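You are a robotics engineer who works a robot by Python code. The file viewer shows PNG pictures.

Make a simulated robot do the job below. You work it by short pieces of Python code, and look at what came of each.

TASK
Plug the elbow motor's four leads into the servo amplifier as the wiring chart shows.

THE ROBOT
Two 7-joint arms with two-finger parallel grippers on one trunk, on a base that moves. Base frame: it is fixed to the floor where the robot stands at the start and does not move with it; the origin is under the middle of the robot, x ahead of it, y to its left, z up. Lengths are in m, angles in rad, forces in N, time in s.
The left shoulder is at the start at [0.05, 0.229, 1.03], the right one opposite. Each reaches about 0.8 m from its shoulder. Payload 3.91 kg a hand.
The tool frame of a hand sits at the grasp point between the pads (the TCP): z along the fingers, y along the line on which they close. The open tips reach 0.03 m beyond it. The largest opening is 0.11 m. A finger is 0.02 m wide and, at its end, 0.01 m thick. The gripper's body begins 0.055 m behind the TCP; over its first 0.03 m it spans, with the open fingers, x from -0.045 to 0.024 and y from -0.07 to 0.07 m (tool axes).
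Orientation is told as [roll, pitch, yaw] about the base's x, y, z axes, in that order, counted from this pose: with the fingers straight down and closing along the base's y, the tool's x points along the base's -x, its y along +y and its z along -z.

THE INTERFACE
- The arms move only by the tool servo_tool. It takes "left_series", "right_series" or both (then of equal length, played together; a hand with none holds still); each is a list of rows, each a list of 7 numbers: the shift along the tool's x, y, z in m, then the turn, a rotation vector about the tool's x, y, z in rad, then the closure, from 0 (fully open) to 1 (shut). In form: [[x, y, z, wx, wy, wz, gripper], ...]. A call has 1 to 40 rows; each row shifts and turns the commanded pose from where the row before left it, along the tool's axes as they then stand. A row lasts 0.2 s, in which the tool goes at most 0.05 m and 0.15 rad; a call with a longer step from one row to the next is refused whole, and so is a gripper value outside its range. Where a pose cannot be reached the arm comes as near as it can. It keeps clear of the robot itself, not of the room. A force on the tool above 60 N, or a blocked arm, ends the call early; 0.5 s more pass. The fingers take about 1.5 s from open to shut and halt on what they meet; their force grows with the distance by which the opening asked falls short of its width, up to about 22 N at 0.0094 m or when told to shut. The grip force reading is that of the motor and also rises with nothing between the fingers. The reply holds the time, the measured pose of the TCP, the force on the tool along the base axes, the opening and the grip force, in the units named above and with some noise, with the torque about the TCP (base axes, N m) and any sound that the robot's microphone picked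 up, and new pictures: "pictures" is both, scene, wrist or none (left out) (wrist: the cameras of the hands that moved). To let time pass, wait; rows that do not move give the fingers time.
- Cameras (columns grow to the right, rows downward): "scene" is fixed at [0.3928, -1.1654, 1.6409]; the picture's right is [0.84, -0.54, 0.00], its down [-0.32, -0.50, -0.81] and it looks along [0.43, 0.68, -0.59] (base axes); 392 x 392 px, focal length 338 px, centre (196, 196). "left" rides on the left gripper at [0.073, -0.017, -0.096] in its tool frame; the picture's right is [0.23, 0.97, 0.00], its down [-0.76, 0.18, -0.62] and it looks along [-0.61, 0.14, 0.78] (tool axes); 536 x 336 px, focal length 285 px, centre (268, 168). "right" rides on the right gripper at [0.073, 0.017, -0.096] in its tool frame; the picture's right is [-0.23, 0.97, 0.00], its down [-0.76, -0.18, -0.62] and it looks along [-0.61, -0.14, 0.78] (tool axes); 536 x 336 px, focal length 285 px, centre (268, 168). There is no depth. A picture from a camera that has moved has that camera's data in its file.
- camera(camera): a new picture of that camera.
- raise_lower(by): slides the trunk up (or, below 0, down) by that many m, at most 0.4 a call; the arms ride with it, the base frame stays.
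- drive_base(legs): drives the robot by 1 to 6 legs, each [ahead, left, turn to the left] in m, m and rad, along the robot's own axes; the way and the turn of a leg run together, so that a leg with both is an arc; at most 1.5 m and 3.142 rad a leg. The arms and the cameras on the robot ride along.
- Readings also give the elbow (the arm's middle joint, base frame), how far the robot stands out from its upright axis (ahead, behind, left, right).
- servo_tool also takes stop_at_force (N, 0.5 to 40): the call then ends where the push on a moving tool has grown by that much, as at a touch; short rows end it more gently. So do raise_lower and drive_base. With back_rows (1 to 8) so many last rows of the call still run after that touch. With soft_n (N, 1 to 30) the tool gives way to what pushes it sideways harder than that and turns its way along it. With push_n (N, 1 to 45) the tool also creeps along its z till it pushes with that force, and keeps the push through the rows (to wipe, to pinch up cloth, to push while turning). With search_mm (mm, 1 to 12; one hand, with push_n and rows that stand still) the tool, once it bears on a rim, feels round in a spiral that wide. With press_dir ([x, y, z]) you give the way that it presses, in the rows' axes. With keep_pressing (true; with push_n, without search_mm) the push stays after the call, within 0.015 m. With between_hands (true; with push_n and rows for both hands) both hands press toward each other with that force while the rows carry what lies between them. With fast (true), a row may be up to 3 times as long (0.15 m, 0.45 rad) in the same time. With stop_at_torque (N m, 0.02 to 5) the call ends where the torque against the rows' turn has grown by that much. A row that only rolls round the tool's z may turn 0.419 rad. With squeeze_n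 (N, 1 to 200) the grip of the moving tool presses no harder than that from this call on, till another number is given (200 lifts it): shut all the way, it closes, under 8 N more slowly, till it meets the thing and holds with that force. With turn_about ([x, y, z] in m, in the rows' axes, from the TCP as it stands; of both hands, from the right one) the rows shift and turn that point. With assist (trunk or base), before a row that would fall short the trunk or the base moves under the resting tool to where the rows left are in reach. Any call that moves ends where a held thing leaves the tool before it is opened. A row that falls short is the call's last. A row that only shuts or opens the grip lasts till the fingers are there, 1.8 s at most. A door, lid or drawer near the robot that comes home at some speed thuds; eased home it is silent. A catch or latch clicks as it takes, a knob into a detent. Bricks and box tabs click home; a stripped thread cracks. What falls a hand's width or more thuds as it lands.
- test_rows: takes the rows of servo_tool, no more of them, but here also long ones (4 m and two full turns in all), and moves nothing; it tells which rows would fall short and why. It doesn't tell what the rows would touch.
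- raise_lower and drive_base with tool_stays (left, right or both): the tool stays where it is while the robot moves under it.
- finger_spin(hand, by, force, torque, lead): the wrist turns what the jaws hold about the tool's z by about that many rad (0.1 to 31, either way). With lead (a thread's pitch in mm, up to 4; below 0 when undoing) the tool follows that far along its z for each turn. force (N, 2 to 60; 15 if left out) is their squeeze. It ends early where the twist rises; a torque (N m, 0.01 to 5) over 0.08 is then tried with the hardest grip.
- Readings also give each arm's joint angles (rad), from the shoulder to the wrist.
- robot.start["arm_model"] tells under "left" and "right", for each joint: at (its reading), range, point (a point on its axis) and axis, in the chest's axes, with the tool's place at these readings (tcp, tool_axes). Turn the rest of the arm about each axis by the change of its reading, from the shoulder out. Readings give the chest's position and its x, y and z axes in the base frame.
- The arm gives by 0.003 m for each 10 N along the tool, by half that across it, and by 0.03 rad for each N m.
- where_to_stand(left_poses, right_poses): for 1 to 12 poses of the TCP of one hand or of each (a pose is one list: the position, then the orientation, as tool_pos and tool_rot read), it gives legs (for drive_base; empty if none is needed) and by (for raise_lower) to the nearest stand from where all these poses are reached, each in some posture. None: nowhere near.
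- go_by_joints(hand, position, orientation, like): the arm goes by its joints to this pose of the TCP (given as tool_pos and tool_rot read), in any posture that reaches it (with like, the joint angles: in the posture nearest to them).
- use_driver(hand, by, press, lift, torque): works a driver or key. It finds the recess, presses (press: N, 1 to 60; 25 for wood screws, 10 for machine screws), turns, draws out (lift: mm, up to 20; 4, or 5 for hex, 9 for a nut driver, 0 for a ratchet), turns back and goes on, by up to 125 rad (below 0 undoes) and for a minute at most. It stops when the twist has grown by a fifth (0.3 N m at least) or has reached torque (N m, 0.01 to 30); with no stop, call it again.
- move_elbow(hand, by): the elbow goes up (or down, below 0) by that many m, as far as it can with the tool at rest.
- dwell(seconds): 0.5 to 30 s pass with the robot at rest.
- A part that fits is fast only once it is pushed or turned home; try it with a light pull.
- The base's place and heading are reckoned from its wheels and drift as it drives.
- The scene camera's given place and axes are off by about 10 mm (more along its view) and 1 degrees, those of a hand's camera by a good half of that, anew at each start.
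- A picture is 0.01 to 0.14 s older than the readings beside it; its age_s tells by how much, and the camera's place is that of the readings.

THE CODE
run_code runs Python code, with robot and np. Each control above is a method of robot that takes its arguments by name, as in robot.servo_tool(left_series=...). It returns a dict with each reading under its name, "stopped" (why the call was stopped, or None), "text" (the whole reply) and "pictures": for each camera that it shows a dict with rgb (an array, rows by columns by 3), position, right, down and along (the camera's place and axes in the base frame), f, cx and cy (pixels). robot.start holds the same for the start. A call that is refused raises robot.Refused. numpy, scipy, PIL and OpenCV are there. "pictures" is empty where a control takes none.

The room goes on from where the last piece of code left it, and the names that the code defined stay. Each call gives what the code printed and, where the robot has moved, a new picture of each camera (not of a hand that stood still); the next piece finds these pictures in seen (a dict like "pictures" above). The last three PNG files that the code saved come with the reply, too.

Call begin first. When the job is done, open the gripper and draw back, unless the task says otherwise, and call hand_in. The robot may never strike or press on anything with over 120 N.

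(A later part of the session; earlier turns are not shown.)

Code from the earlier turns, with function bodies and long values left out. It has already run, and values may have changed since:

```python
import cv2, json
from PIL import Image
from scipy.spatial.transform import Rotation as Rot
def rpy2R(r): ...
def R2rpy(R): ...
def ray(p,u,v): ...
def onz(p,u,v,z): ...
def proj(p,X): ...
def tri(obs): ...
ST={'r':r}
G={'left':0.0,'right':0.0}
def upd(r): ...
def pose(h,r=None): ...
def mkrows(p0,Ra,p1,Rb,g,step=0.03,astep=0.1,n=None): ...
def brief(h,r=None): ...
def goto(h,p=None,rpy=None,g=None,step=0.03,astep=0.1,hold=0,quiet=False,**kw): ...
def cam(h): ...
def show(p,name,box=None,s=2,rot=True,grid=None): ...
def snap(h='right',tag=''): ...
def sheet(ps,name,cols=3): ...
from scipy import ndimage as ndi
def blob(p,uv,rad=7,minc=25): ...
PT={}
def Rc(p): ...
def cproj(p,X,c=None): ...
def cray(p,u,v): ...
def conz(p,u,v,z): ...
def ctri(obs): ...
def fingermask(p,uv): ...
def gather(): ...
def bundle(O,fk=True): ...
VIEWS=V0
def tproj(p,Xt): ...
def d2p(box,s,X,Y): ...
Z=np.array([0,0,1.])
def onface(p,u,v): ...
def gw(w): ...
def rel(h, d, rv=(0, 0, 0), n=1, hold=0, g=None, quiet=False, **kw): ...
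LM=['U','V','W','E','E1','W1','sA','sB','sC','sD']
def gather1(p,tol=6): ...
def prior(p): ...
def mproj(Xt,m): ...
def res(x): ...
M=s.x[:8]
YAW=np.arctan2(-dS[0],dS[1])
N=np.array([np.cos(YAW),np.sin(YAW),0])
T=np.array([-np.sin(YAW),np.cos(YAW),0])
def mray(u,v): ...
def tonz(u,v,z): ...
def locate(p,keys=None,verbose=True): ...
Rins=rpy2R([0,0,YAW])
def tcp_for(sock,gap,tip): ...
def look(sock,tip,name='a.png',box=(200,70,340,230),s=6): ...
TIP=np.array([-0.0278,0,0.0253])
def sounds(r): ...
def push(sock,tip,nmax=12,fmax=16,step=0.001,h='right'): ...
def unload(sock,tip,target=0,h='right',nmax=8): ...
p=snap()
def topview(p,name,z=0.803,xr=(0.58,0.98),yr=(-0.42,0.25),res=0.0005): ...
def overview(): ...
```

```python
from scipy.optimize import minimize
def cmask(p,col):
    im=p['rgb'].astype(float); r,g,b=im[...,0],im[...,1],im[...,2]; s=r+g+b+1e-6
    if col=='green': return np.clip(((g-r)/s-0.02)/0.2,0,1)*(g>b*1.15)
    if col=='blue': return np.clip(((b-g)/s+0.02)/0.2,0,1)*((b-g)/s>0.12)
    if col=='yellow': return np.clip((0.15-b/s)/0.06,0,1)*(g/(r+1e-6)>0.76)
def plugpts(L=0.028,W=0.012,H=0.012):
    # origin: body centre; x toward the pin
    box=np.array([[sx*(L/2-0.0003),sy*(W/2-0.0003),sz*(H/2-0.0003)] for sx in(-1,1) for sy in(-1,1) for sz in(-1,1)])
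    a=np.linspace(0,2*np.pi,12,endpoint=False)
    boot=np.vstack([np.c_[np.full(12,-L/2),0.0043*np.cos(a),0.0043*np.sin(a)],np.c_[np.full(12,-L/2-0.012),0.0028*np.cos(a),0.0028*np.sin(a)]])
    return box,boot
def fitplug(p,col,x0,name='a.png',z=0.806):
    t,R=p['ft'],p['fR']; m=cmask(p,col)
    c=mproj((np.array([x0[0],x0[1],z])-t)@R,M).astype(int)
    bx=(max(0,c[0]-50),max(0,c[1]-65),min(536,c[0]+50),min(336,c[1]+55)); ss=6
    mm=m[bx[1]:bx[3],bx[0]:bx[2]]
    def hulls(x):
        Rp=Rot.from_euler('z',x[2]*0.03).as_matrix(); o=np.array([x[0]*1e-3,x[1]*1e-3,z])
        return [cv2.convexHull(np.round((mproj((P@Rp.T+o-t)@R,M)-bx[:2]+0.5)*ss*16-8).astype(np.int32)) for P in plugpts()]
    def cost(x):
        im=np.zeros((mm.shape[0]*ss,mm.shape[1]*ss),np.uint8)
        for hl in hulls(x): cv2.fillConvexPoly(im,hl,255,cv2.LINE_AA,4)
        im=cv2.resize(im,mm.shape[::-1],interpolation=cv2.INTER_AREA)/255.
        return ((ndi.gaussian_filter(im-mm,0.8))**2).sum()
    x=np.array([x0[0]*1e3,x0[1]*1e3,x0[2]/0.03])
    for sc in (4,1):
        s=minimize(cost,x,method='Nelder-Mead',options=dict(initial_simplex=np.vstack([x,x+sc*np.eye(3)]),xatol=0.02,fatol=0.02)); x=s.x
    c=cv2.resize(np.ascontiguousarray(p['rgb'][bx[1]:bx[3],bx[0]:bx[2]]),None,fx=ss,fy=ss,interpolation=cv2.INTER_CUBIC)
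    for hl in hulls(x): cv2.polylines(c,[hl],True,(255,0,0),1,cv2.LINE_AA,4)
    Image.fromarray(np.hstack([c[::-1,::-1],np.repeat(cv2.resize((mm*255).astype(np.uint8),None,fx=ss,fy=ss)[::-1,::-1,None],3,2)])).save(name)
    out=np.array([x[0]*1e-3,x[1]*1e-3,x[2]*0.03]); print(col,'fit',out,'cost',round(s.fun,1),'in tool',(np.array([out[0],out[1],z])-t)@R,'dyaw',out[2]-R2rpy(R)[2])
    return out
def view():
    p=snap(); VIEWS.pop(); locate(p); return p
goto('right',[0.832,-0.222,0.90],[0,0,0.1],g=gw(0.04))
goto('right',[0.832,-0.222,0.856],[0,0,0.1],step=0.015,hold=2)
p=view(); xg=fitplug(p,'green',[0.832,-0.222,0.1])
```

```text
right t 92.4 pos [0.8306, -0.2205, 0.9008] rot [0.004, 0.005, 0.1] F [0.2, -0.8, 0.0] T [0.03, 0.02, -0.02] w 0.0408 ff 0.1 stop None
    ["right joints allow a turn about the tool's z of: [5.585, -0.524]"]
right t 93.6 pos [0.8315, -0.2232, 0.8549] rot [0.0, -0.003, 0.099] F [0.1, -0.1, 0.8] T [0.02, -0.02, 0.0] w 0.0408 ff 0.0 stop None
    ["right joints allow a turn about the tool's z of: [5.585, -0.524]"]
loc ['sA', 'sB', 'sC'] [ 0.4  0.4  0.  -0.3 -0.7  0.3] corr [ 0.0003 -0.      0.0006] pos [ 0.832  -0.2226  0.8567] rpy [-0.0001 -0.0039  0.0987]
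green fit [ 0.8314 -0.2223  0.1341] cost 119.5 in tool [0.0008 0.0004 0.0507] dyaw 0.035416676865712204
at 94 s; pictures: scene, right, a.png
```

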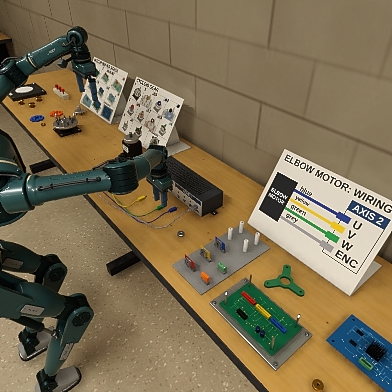

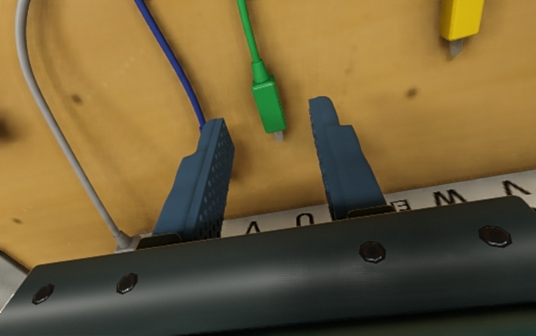

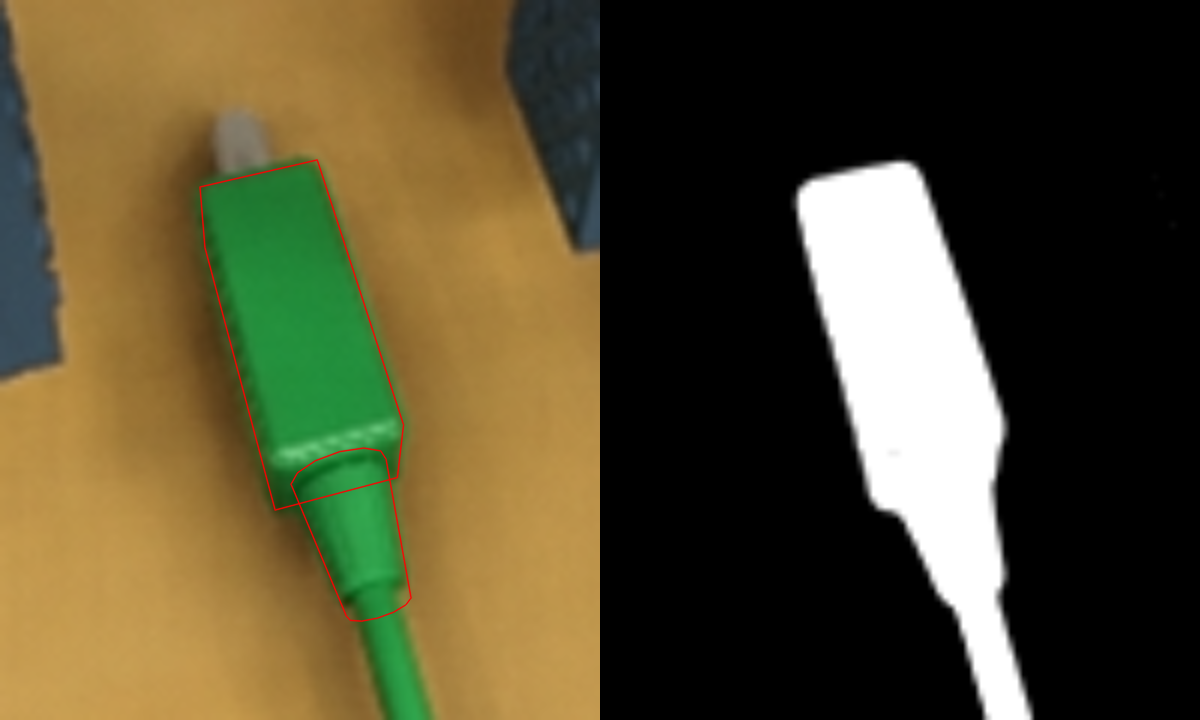

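```python
def descend(p,xp,col,w=0.028):
    t,R=p['ft'],p['fR']; Rg=rpy2R([0,0,xp[2]])
    tgt=np.array([xp[0],xp[1],0.8315])+Rg@np.array([0.002,0,0]); d=tgt-t
    rel('right',[d[0],d[1],0],rv=Rot.from_matrix(Rg@R.T).as_rotvec(),n=2,hold=2,g=gw(w),quiet=True)
    rel('right',[0,0,d[2]],n=8,hold=1,stop_at_force=3)
    p=view(); return p,fitplug(p,col,xp)
p,xg=descend(p,xg,'green')
```

```text
right t 97.0 pos [0.8281, -0.2234, 0.8308] rot [-0.003, -0.001, 0.141] F [-0.4, -0.2, -0.1] T [0.02, -0.03, -0.02] w 0.0277 ff 0.1 stop None
    ["right joints allow a turn about the tool's z of: [5.585, -0.524]"]
loc ['sA', 'sB'] [ 0.   0.5  0.2 -0.3] corr [0.0004 0.0004 0.0003] pos [ 0.829  -0.2225  0.8312] rpy [ 0.0002 -0.0013  0.14  ]
green fit [ 0.8313 -0.2224  0.1316] cost 121.9 in tool [-0.0022 -0.0003  0.0252] dyaw -0.008473426755729707
at 97 s; pictures: scene, right, a.png
```

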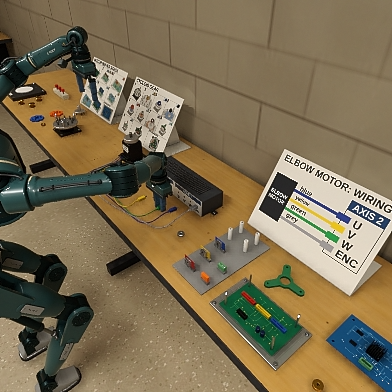

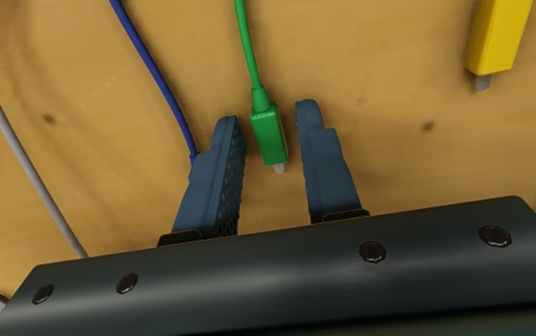

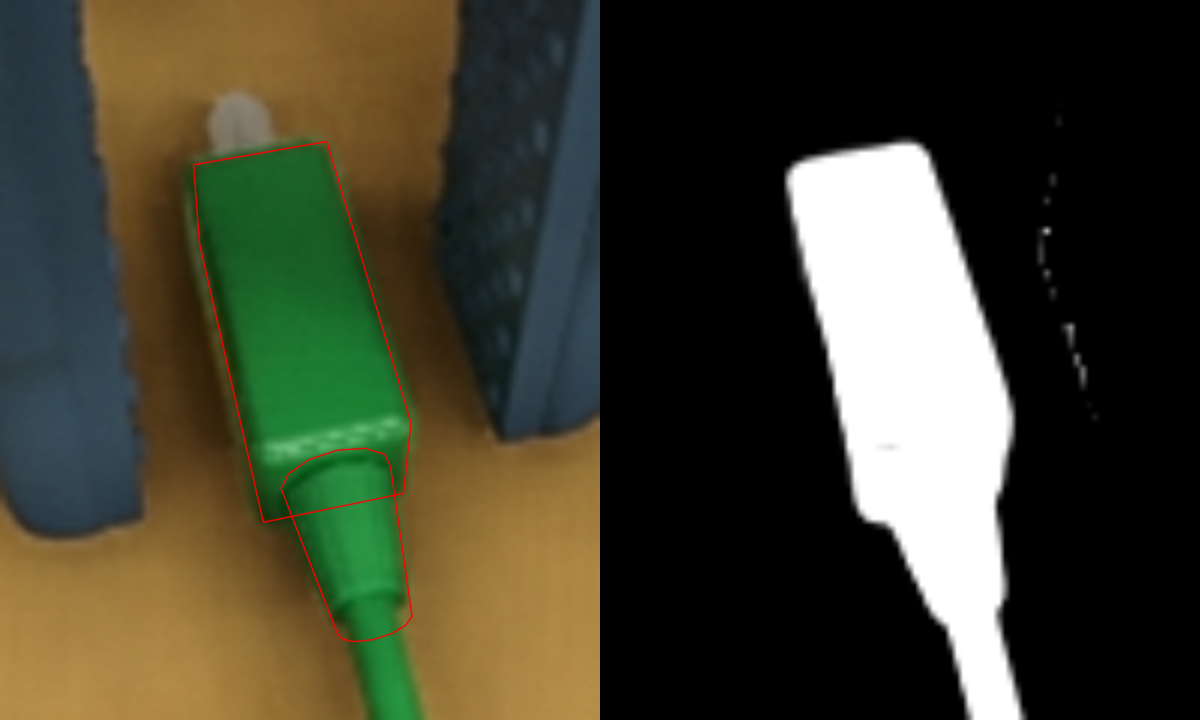

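```python
for L in (0.008,0.010,0.012): print(L,mproj([-0.0022-0.014-L,-0.0003,0.0252],M))
show(p,'c.png',(240,140,320,210),12,grid=5)
def grip_lift(dz=0.05):
    G['right']=1.0
    upd(robot.servo_tool(right_series=[[0,0,0,0,0,0,1.0]]*3)); brief('right')
    a=view(); show(a,'a.png',(220,80,320,200),8,grid=10)
    rel('right',[0,0,dz],n=8,hold=1,stop_at_force=5)
    b=view(); show(b,'b.png',(220,80,320,200),8,grid=10)
    return a,b
pa,pb=grip_lift()
```

```text
0.008 [278.3151 168.2113]
0.01 [279.08   171.0128]
0.012 [279.8329 173.7704]
right t 98.6 pos [0.8282, -0.2234, 0.8309] rot [-0.001, -0.001, 0.141] F [0.1, -0.4, -0.6] T [0.02, 0.04, 0.01] w 0.0117 ff 22.1 stop None
    ["right joints allow a turn about the tool's z of: [5.585, -0.524]"]
loc ['sA', 'sB'] [ 0.1  0.4  0.1 -0.2] corr [0.0004 0.0003 0.0002] pos [ 0.8291 -0.2226  0.8311] rpy [ 0.0002 -0.0012  0.1401]
right t 101.5 pos [0.8284, -0.225, 0.8797] rot [-0.001, -0.001, 0.141] F [-0.4, 0.0, 0.4] T [0.0, -0.01, -0.01] w 0.0117 ff 21.8 stop None
    ["right joints allow a turn about the tool's z of: [5.585, -0.524]"]
loc ['sA', 'sB', 'sC'] [ 1.1 -0.   0.2  0.1 -1.4  0.4] corr [0.0004 0.0005 0.0008] pos [ 0.8293 -0.2237  0.8802] rpy [-0.0001 -0.001   0.1395]
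at 102 s; pictures: scene, right, c.png, a.png, b.png
```

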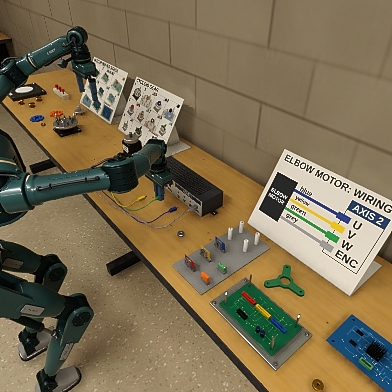

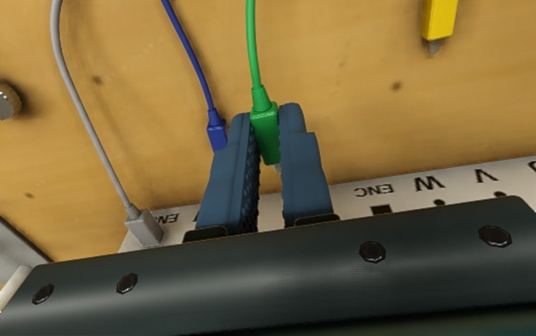

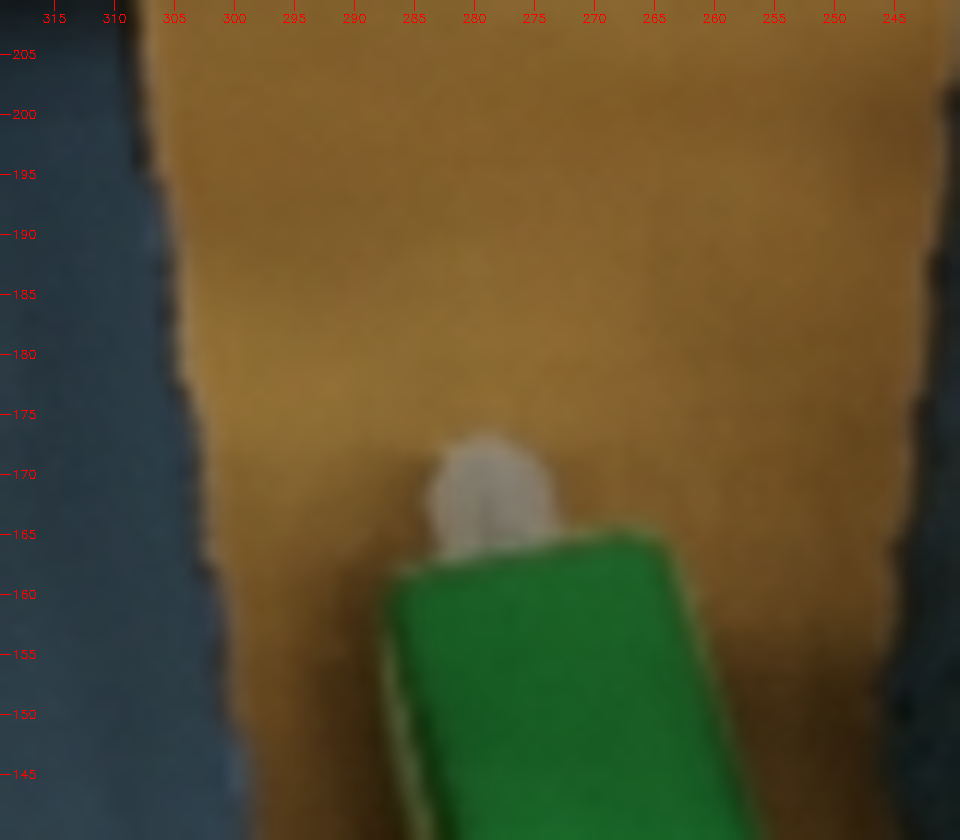

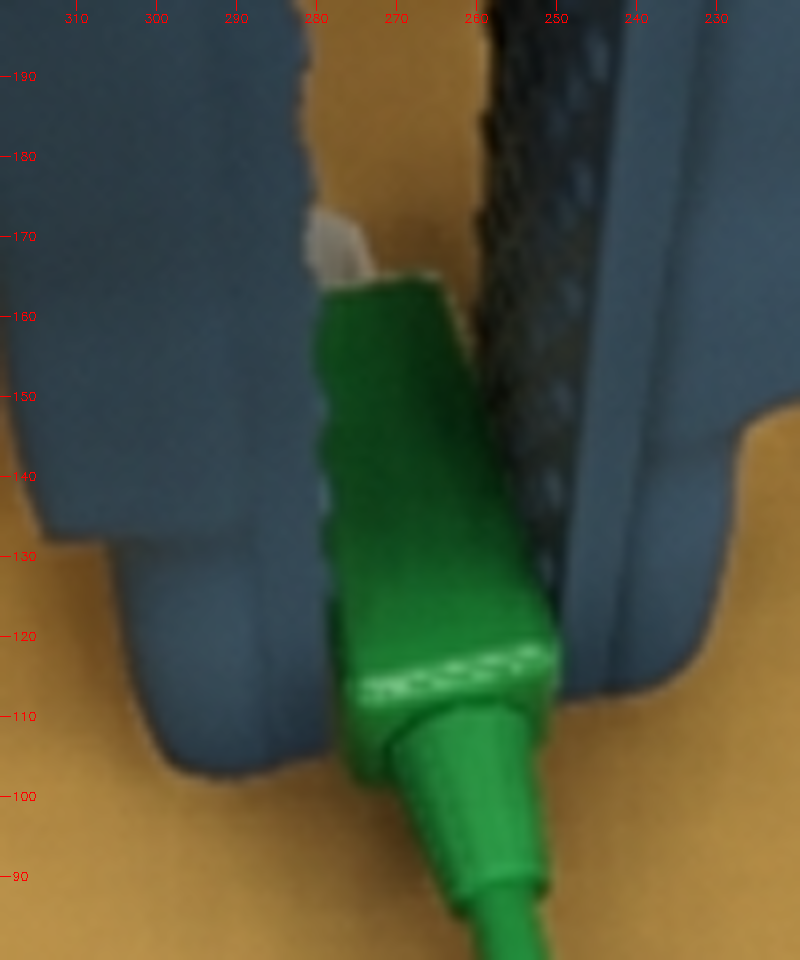

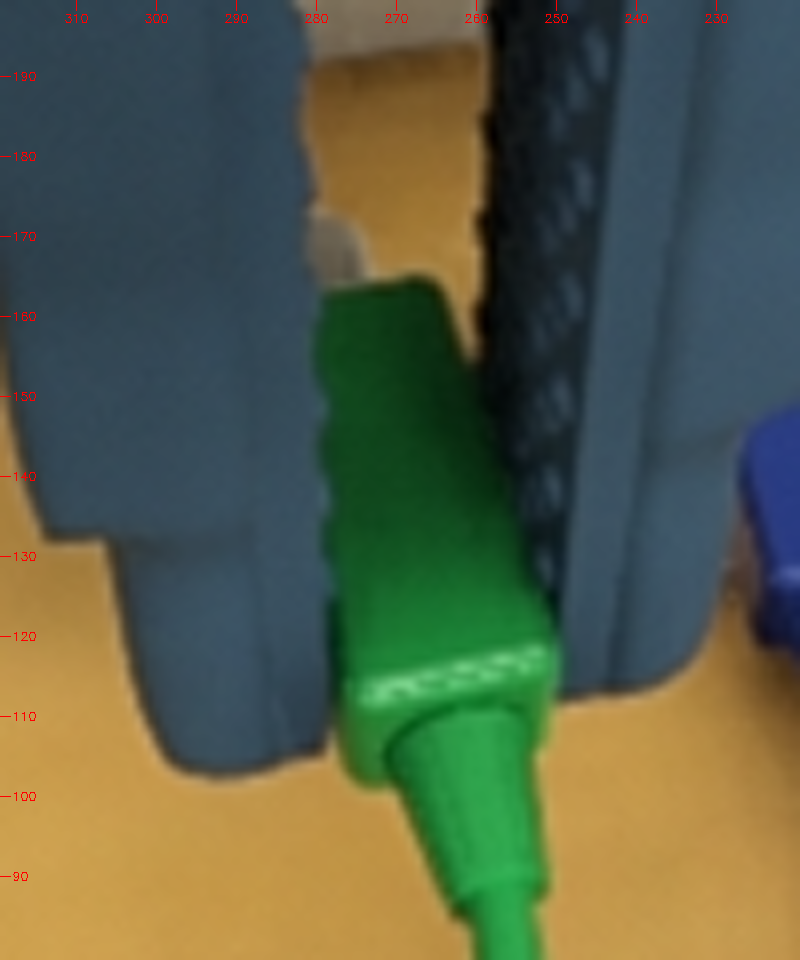

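```python
TIP=np.array([-0.026,0,0.0254])
goto('right',tcp_for('W',0.075,TIP)+Z*0.025-T*0.005,[0,0,YAW],step=0.008,stop_at_force=5)
goto('right',tcp_for('W',0.025,TIP)+Z*0.008,[0,0,YAW],step=0.008,stop_at_force=5)
goto('right',tcp_for('W',0.012,TIP),[0,0,YAW],step=0.005,hold=2,stop_at_force=5)
LM.remove('E')
p,d=look('W',TIP)
```

```text
right t 105.6 pos [0.828, -0.2989, 0.8857] rot [0.0, -0.002, 0.105] F [-0.3, 0.2, 0.3] T [-0.03, 0.01, -0.03] w 0.0117 ff 22.3 stop None
    ["right joints allow a turn about the tool's z of: [5.585, -0.349]"]
right t 108.3 pos [0.8785, -0.2897, 0.869] rot [0.0, -0.002, 0.116] F [0.4, -0.2, 0.9] T [0.02, -0.02, 0.02] w 0.0117 ff 21.8 stop None
    ["right joints allow a turn about the tool's z of: [5.76, -0.175]"]
right t 109.6 pos [0.8909, -0.2917, 0.8598] rot [0.001, 0.002, 0.106] F [0.1, 0.9, 0.2] T [0.0, -0.02, -0.02] w 0.0117 ff 22.1 stop None
    ["right joints allow a turn about the tool's z of: [5.76, -0.175]"]
loc ['U', 'V', 'sC'] [ 0.3  0.  -0.  -0.2 -0.3  0.8] corr [-0.0002  0.0008  0.0013] pos [ 0.8898 -0.2915  0.8614] rpy [0.0006 0.0022 0.1044]
tip-socket along,left,up (mm) [-12.92  -1.7    0.35] F [-0.03, 0.46, -0.06] w 0.0117
at 110 s; pictures: scene, right, a.png
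```

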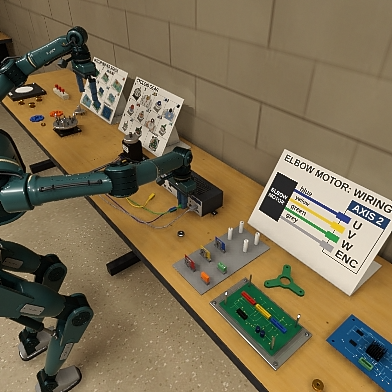

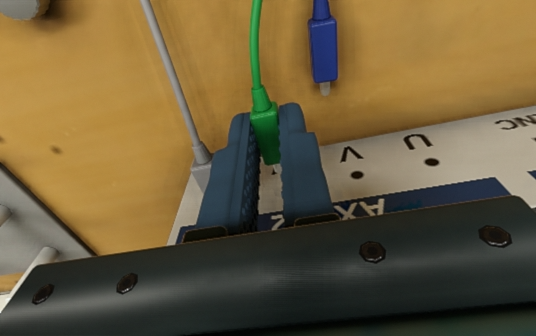

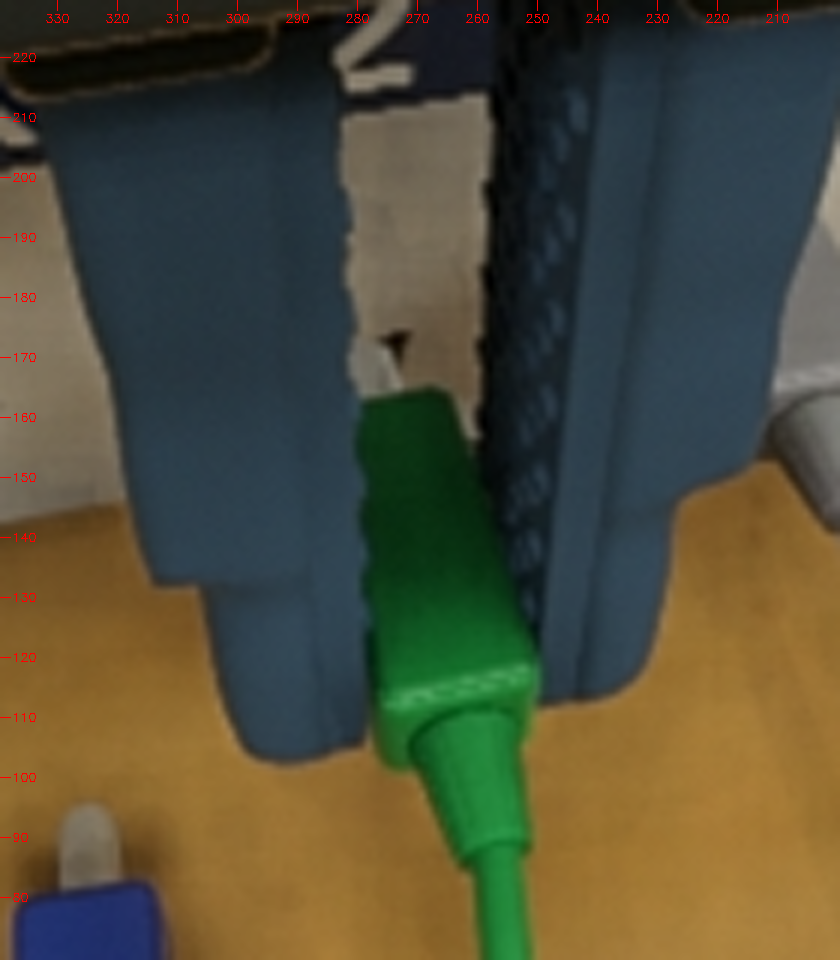

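```python
def align(p,d,gap,up=0.0005):
    rv=Rot.from_matrix(Rins@p['fR'].T).as_rotvec()*0.7
    dd=(-gap*N+up*Z)-d-np.cross(rv,p['fR']@TIP)
    rel('right',dd,rv=rv,n=max(2,int(np.linalg.norm(dd)/0.002)),hold=1,stop_at_force=3)
align(p,d,0.003)
p,d=look('W',TIP,box=(240,140,320,210),s=12)
```

```text
right t 111.7 pos [0.9005, -0.2891, 0.86] rot [-0.002, 0.003, 0.114] F [-0.6, -0.1, 1.2] T [-0.02, 0.0, -0.02] w 0.0117 ff 21.3 stop None
    ["right joints allow a turn about the tool's z of: [5.934, -0.175]"]
loc ['U', 'V', 'sC'] [ 0.6  0.2 -0.5 -0.2 -0.1 -0.1] corr [-0.0008  0.0002  0.0008] pos [ 0.8997 -0.2886  0.8614] rpy [-0.0009  0.0022  0.1127]
tip-socket along,left,up (mm) [-2.75  0.3   0.34] F [-0.03, 0.01, -0.39] w 0.0117
at 112 s; pictures: scene, right, a.png
```

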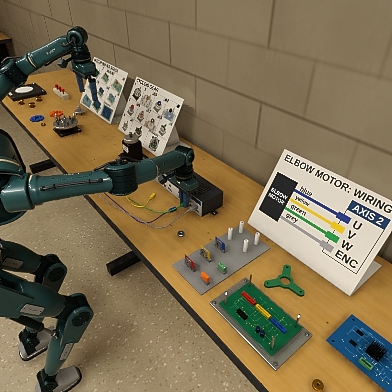

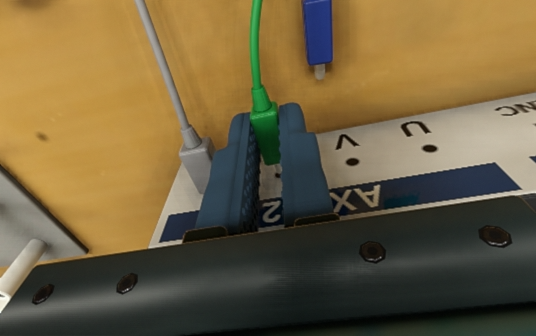

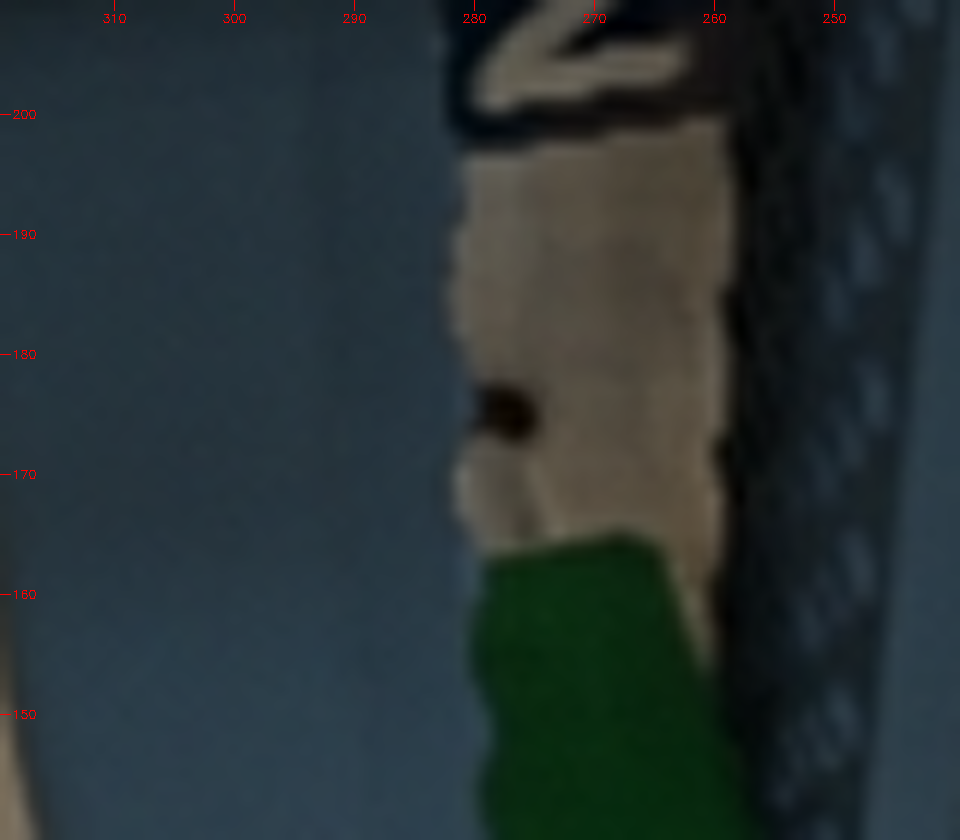

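```python
rel('right',-T*0.0002,quiet=True)
rel('right',N*0.007,n=10,hold=1,stop_at_force=4)
p,d=look('W',TIP,box=(240,140,320,210),s=12)
```

```text
right t 114.9 pos [0.902, -0.2904, 0.8604] rot [-0.002, 0.003, 0.114] F [0.3, -0.1, -1.7] T [0.02, -0.02, -0.01] w 0.0117 ff 22.1 stop stopped in row 7 (right hand): the force on the tool changed by as much as was asked; the commanded pose now lies on the row's line, as far along as the tool got
    ["right joints allow a turn about the tool's z of: [5.934, -0.175]", "stopped in row 7 (right hand): the force on the tool changed by as much as was asked; the commanded pose now lies on the row's line, as far along as the tool got"]
loc ['U', 'V', 'sC'] [ 0.1  0.2 -0.1 -0.1 -0.4 -0.1] corr [-0.0002 -0.0002  0.0008] pos [ 0.9024 -0.2887  0.8616] rpy [0.0001 0.003  0.1134]
tip-socket along,left,up (mm) [-0.07 -0.05  0.56] F [-0.18, -0.14, -0.36] w 0.0117
at 115 s; pictures: scene, a.png
```

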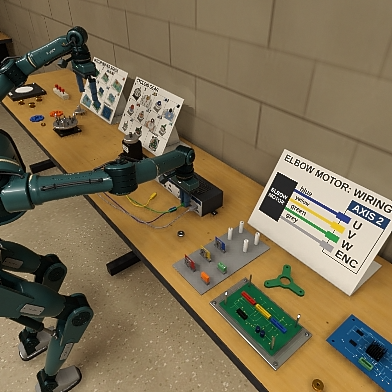

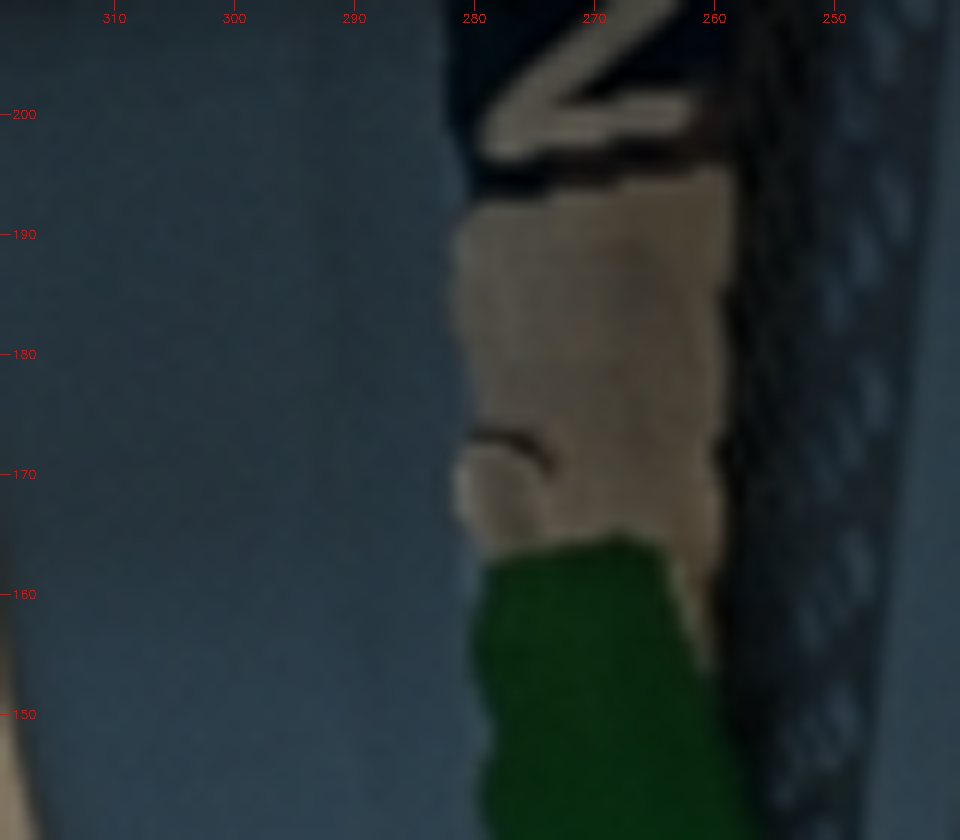

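```python
p_prev=p
rel('right',Z*0.0005-T*0.0001,hold=1,quiet=True)
push('W',TIP,nmax=4,fmax=4,step=0.0007)
p,d=look('W',TIP,box=(240,140,320,210),s=12)
```

```text
0 depth 0.6 F [-1.   0.9 -1.8] T [0.02, 0.08, 0.02] w 0.0117 []
1 depth 0.7 F [-1.1  1.6 -1.9] T [0.04, 0.08, 0.03] w 0.0117 []
2 depth 1.0 F [-1.8  0.8 -0.8] T [0.0, 0.06, 0.0] w 0.0117 []
3 depth 2.1 F [-2.8  0.7 -0.6] T [0.05, 0.11, 0.02] w 0.0117 []
loc ['U', 'V', 'sC'] [-0.  -0.   0.1 -0.1 -0.4  0.5] corr [-0.0003 -0.0004  0.0004] pos [ 0.9044 -0.2885  0.862 ] rpy [0.002  0.0057 0.1135]
tip-socket along,left,up (mm) [ 1.86 -0.08  0.83] F [-3.05, 0.39, -0.03] w 0.0117
at 120 s; pictures: scene, a.png
```

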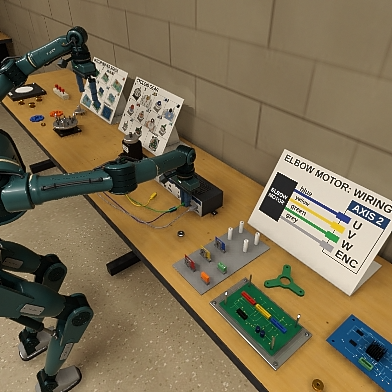

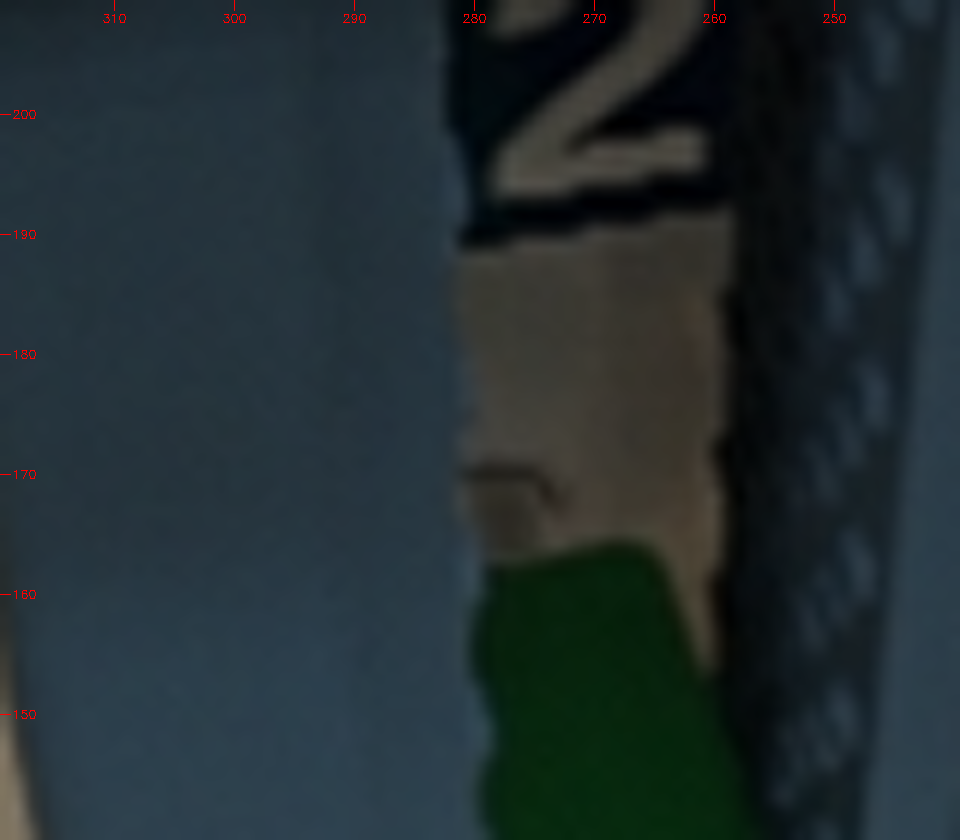

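```python
rel('right',-Z*0.0006,hold=1,quiet=True)
push('W',TIP,nmax=14,fmax=17)
p,d=look('W',TIP,box=(220,90,320,210),s=9)
```

```text
0 depth 2.5 F [-3.5 -0.  -0.1] T [0.0, 0.09, -0.02] w 0.0117 []
1 depth 2.8 F [-4.6  1.  -0.2] T [0.06, 0.14, 0.02] w 0.0117 []
2 depth 4.1 F [-6.1  0.1  1.8] T [0.01, 0.13, 0.01] w 0.0117 []
3 depth 4.5 F [-6.8  0.1  0.2] T [-0.03, 0.14, -0.01] w 0.0117 []
4 depth 5.5 F [-8.5  1.1 -0.1] T [0.04, 0.18, 0.0] w 0.0117 []
5 depth 5.8 F [-9.7  0.2  2. ] T [-0.03, 0.18, 0.01] w 0.0117 []
6 depth 6.1 F [-10.6  -0.9   2.3] T [-0.06, 0.21, 0.01] w 0.0117 []
7 depth 6.4 F [-12.2   0.6   1. ] T [-0.01, 0.28, 0.02] w 0.0117 []
8 depth 8.5 F [-9.5  0.2  0.2] T [-0.01, 0.19, 0.01] w 0.0117 ['heard: snap']
9 depth 9.1 F [-9.4  0.3  0.2] T [-0.05, 0.23, 0.02] w 0.0117 []
10 depth 9.6 F [-12.5   1.   -0.8] T [0.02, 0.27, 0.0] w 0.0117 []
11 depth 9.6 F [-15.6  -1.    1.8] T [-0.07, 0.24, -0.01] w 0.0117 []
12 depth 10.3 F [-17.6   0.5   0. ] T [-0.04, 0.32, 0.01] w 0.0117 []
loc ['U', 'V', 'sC'] [ 0.2 -0.  -0.2 -0.1 -0.   0.4] corr [-0.0004  0.0003  0.0003] pos [ 0.9121 -0.2875  0.862 ] rpy [-0.0022  0.0235  0.1119]
tip-socket along,left,up (mm) [ 9.19 -0.01  0.38] F [-17.25, -1.76, -0.31] w 0.0117
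at 133 s; pictures: scene, right, a.png
```

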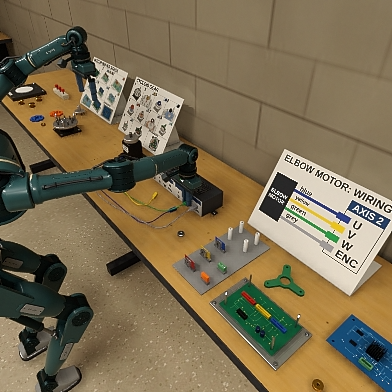

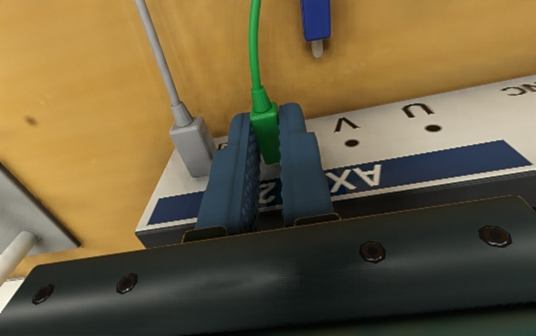

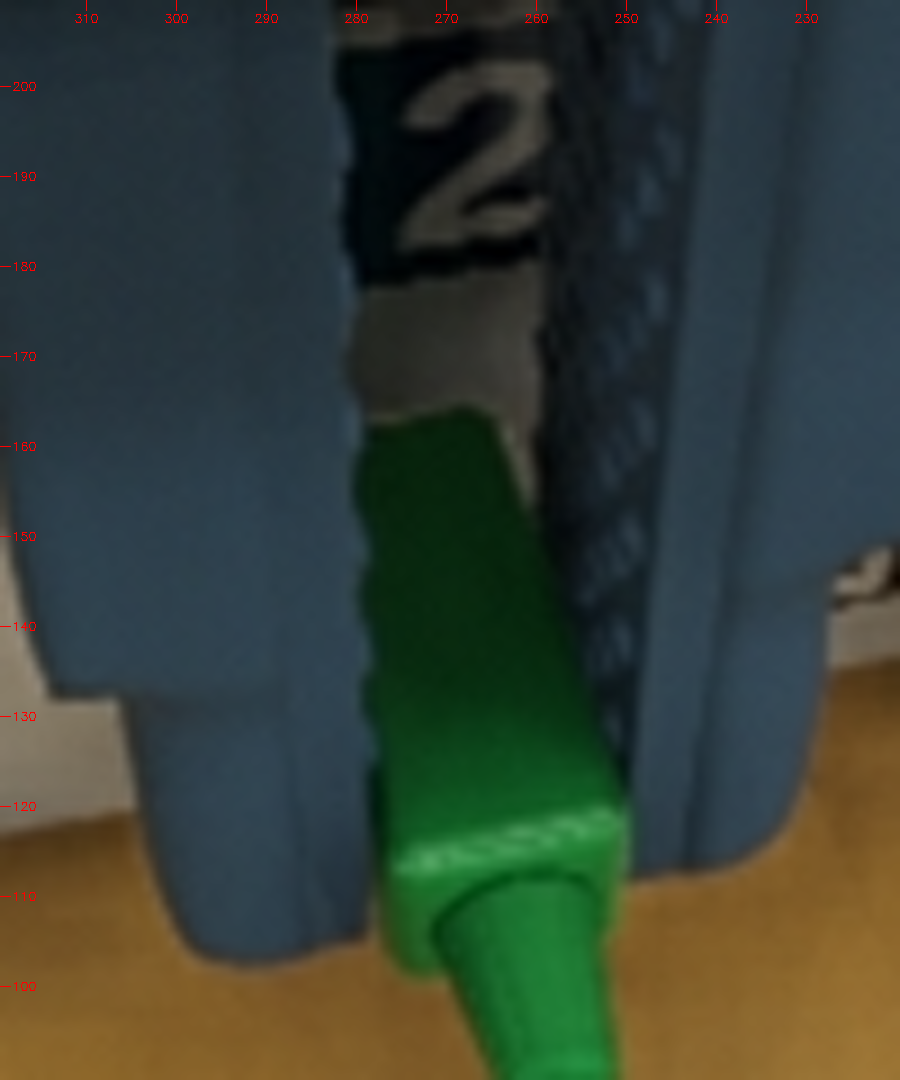

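```python
def finish(sock):
    unload(sock,TIP,0)
    look(sock,TIP,box=(220,90,320,210),s=9)
    unload(sock,TIP,2.5,nmax=2)
    look(sock,TIP,box=(220,90,320,210),s=9)
    unload(sock,TIP,0)
def release():
    G['right']=gw(0.024)
    upd(robot.servo_tool(right_series=[[0,0,0,0,0,0,G['right']]]*2)); brief('right')
    rel('right',Z*0.06-N*0.005,n=6,stop_at_force=4)
    p=snap(); VIEWS.pop(); show(p,'b.png',s=2)
finish('W'); release(); LM.remove('W')
pO=overview()
```

```text
depth 10.3 F [-10.2   1.3  -1.2] []
  depth 10.3 F [-0.9  0.6 -3.1] []
  depth 10.3 F [-0.1  0.1 -1. ] []
loc ['U', 'V', 'sC'] [-0.   0.1  0.2 -0.3 -0.5  0.4] corr [-0.0011  0.0003  0.0005] pos [ 0.9116 -0.2877  0.8617] rpy [0.0012 0.004  0.1131]
tip-socket along,left,up (mm) [ 9.12 -0.06  0.59] F [0.15, -0.13, -0.24] w 0.0117
  depth 10.4 F [ 2.  -1.4 -0.1] []
  depth 10.4 F [ 2.1 -1.3 -0.2] []
loc ['U', 'V', 'sC'] [ 0.  -0.1  0.  -0.1 -0.6  0.6] corr [-0.0008 -0.0004  0.0009] pos [ 0.9116 -0.2876  0.8616] rpy [-0.0005  0.0021  0.1113]
tip-socket along,left,up (mm) [ 9.16 -0.02  0.49] F [2.24, -0.71, -0.05] w 0.0117
  depth 10.4 F [ 0.3 -0.1  0.3] []
right t 140.0 pos [0.9129, -0.2876, 0.8612] rot [-0.001, 0.004, 0.112] F [0.0, -0.4, 0.2] T [-0.01, 0.01, -0.03] w 0.0238 ff 0.0 stop None
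    ["right joints allow a turn about the tool's z of: [5.934, -0.175]"]
right t 142.8 pos [0.9065, -0.2883, 0.9202] rot [-0.001, 0.003, 0.112] F [-0.7, -0.4, -0.6] T [0.05, 0.01, 0.0] w 0.0238 ff 0.0 stop None
    ["right joints allow a turn about the tool's z of: [5.934, -0.175]"]
at 146 s; pictures: scene, right, b.png, a.png
```

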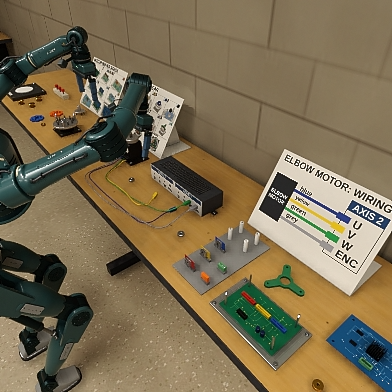

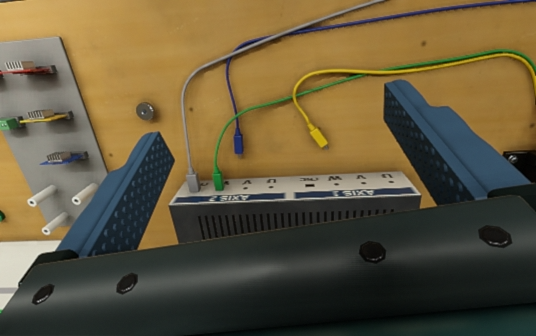

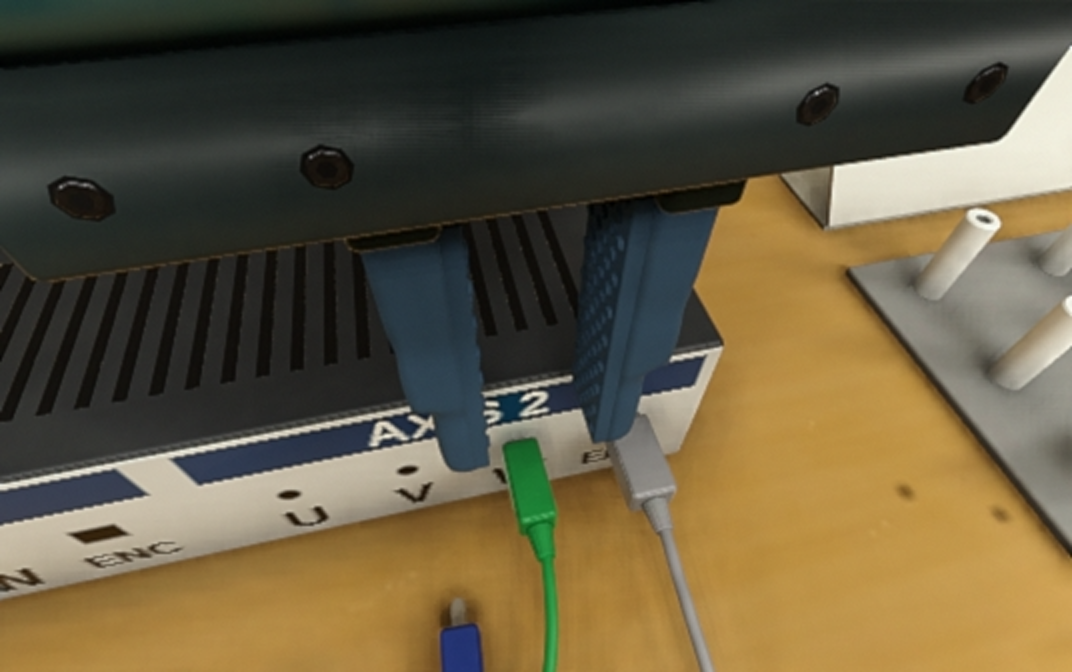

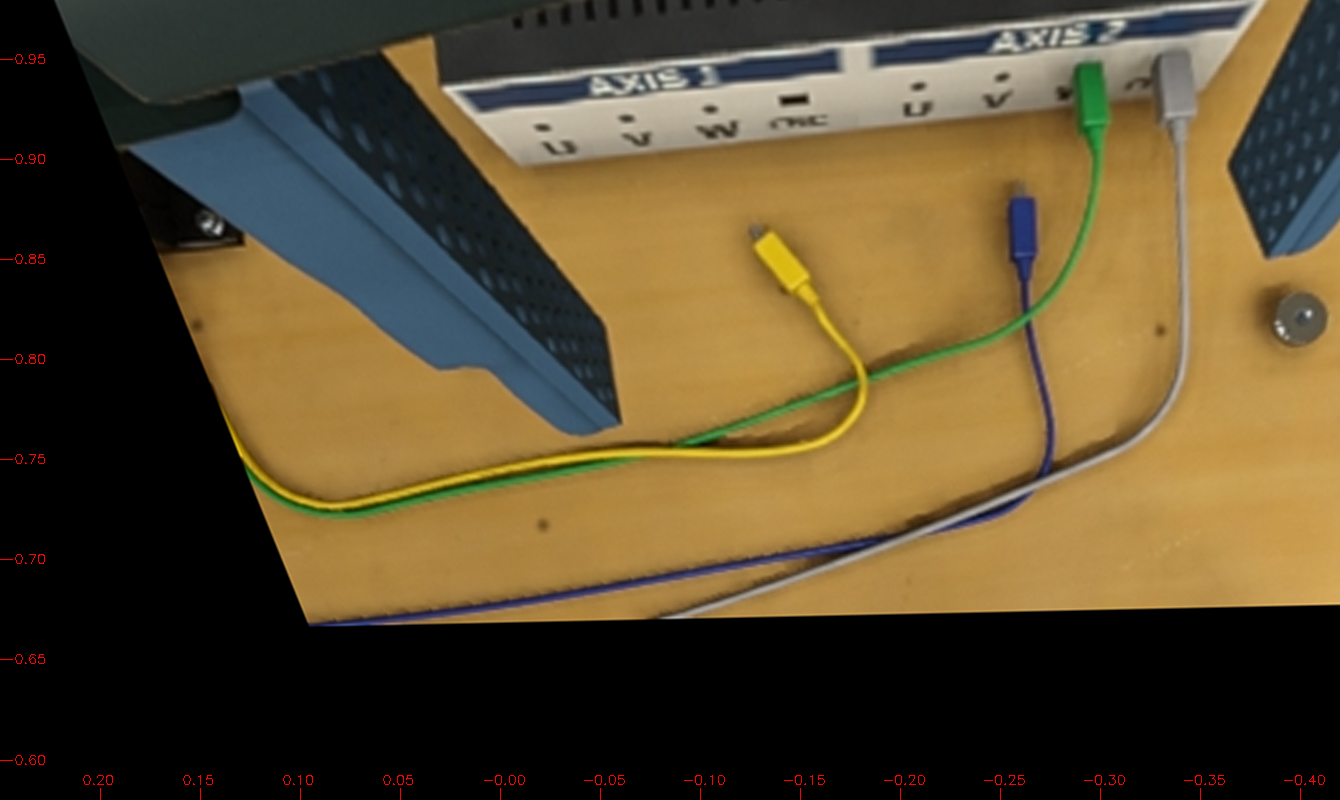

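```python
LM.remove('sB')
goto('right',[0.862,-0.262,0.93],[0,0,0.03],g=gw(0.03))
goto('right',[0.862,-0.262,0.872],[0,0,0.03],step=0.012,hold=2,stop_at_force=3)
p=view(); xb=fitplug(p,'blue',[0.866,-0.262,0.03]); show(p,'b.png',s=2)
```

```text
right t 147.9 pos [0.8612, -0.2626, 0.9275] rot [-0.002, 0.001, 0.025] F [-0.1, 0.6, -0.4] T [0.03, -0.03, 0.02] w 0.0301 ff 0.1 stop None
    ["right joints allow a turn about the tool's z of: [5.585, -0.524]"]
right t 150.6 pos [0.8627, -0.2622, 0.8744] rot [-0.003, 0.001, 0.036] F [0.2, 1.2, -0.2] T [0.0, -0.04, -0.01] w 0.0301 ff 0.2 stop None
    ["right joints allow a turn about the tool's z of: [5.585, -0.524]"]
loc ['U', 'sA', 'sC', 'sD'] [-0.2  0.   2.2 -0.9 -0.4  0.3 -0.7  0.5] corr [-0.0004  0.0004  0.0001] pos [ 0.8627 -0.2614  0.8752] rpy [-0.0017  0.0008  0.0349]
blue fit [ 0.8649 -0.2612  0.0425] cost 105.9 in tool [-0.0022  0.0002  0.0692] dyaw 0.007623909430810441
at 151 s; pictures: scene, right, a.png, b.png
```

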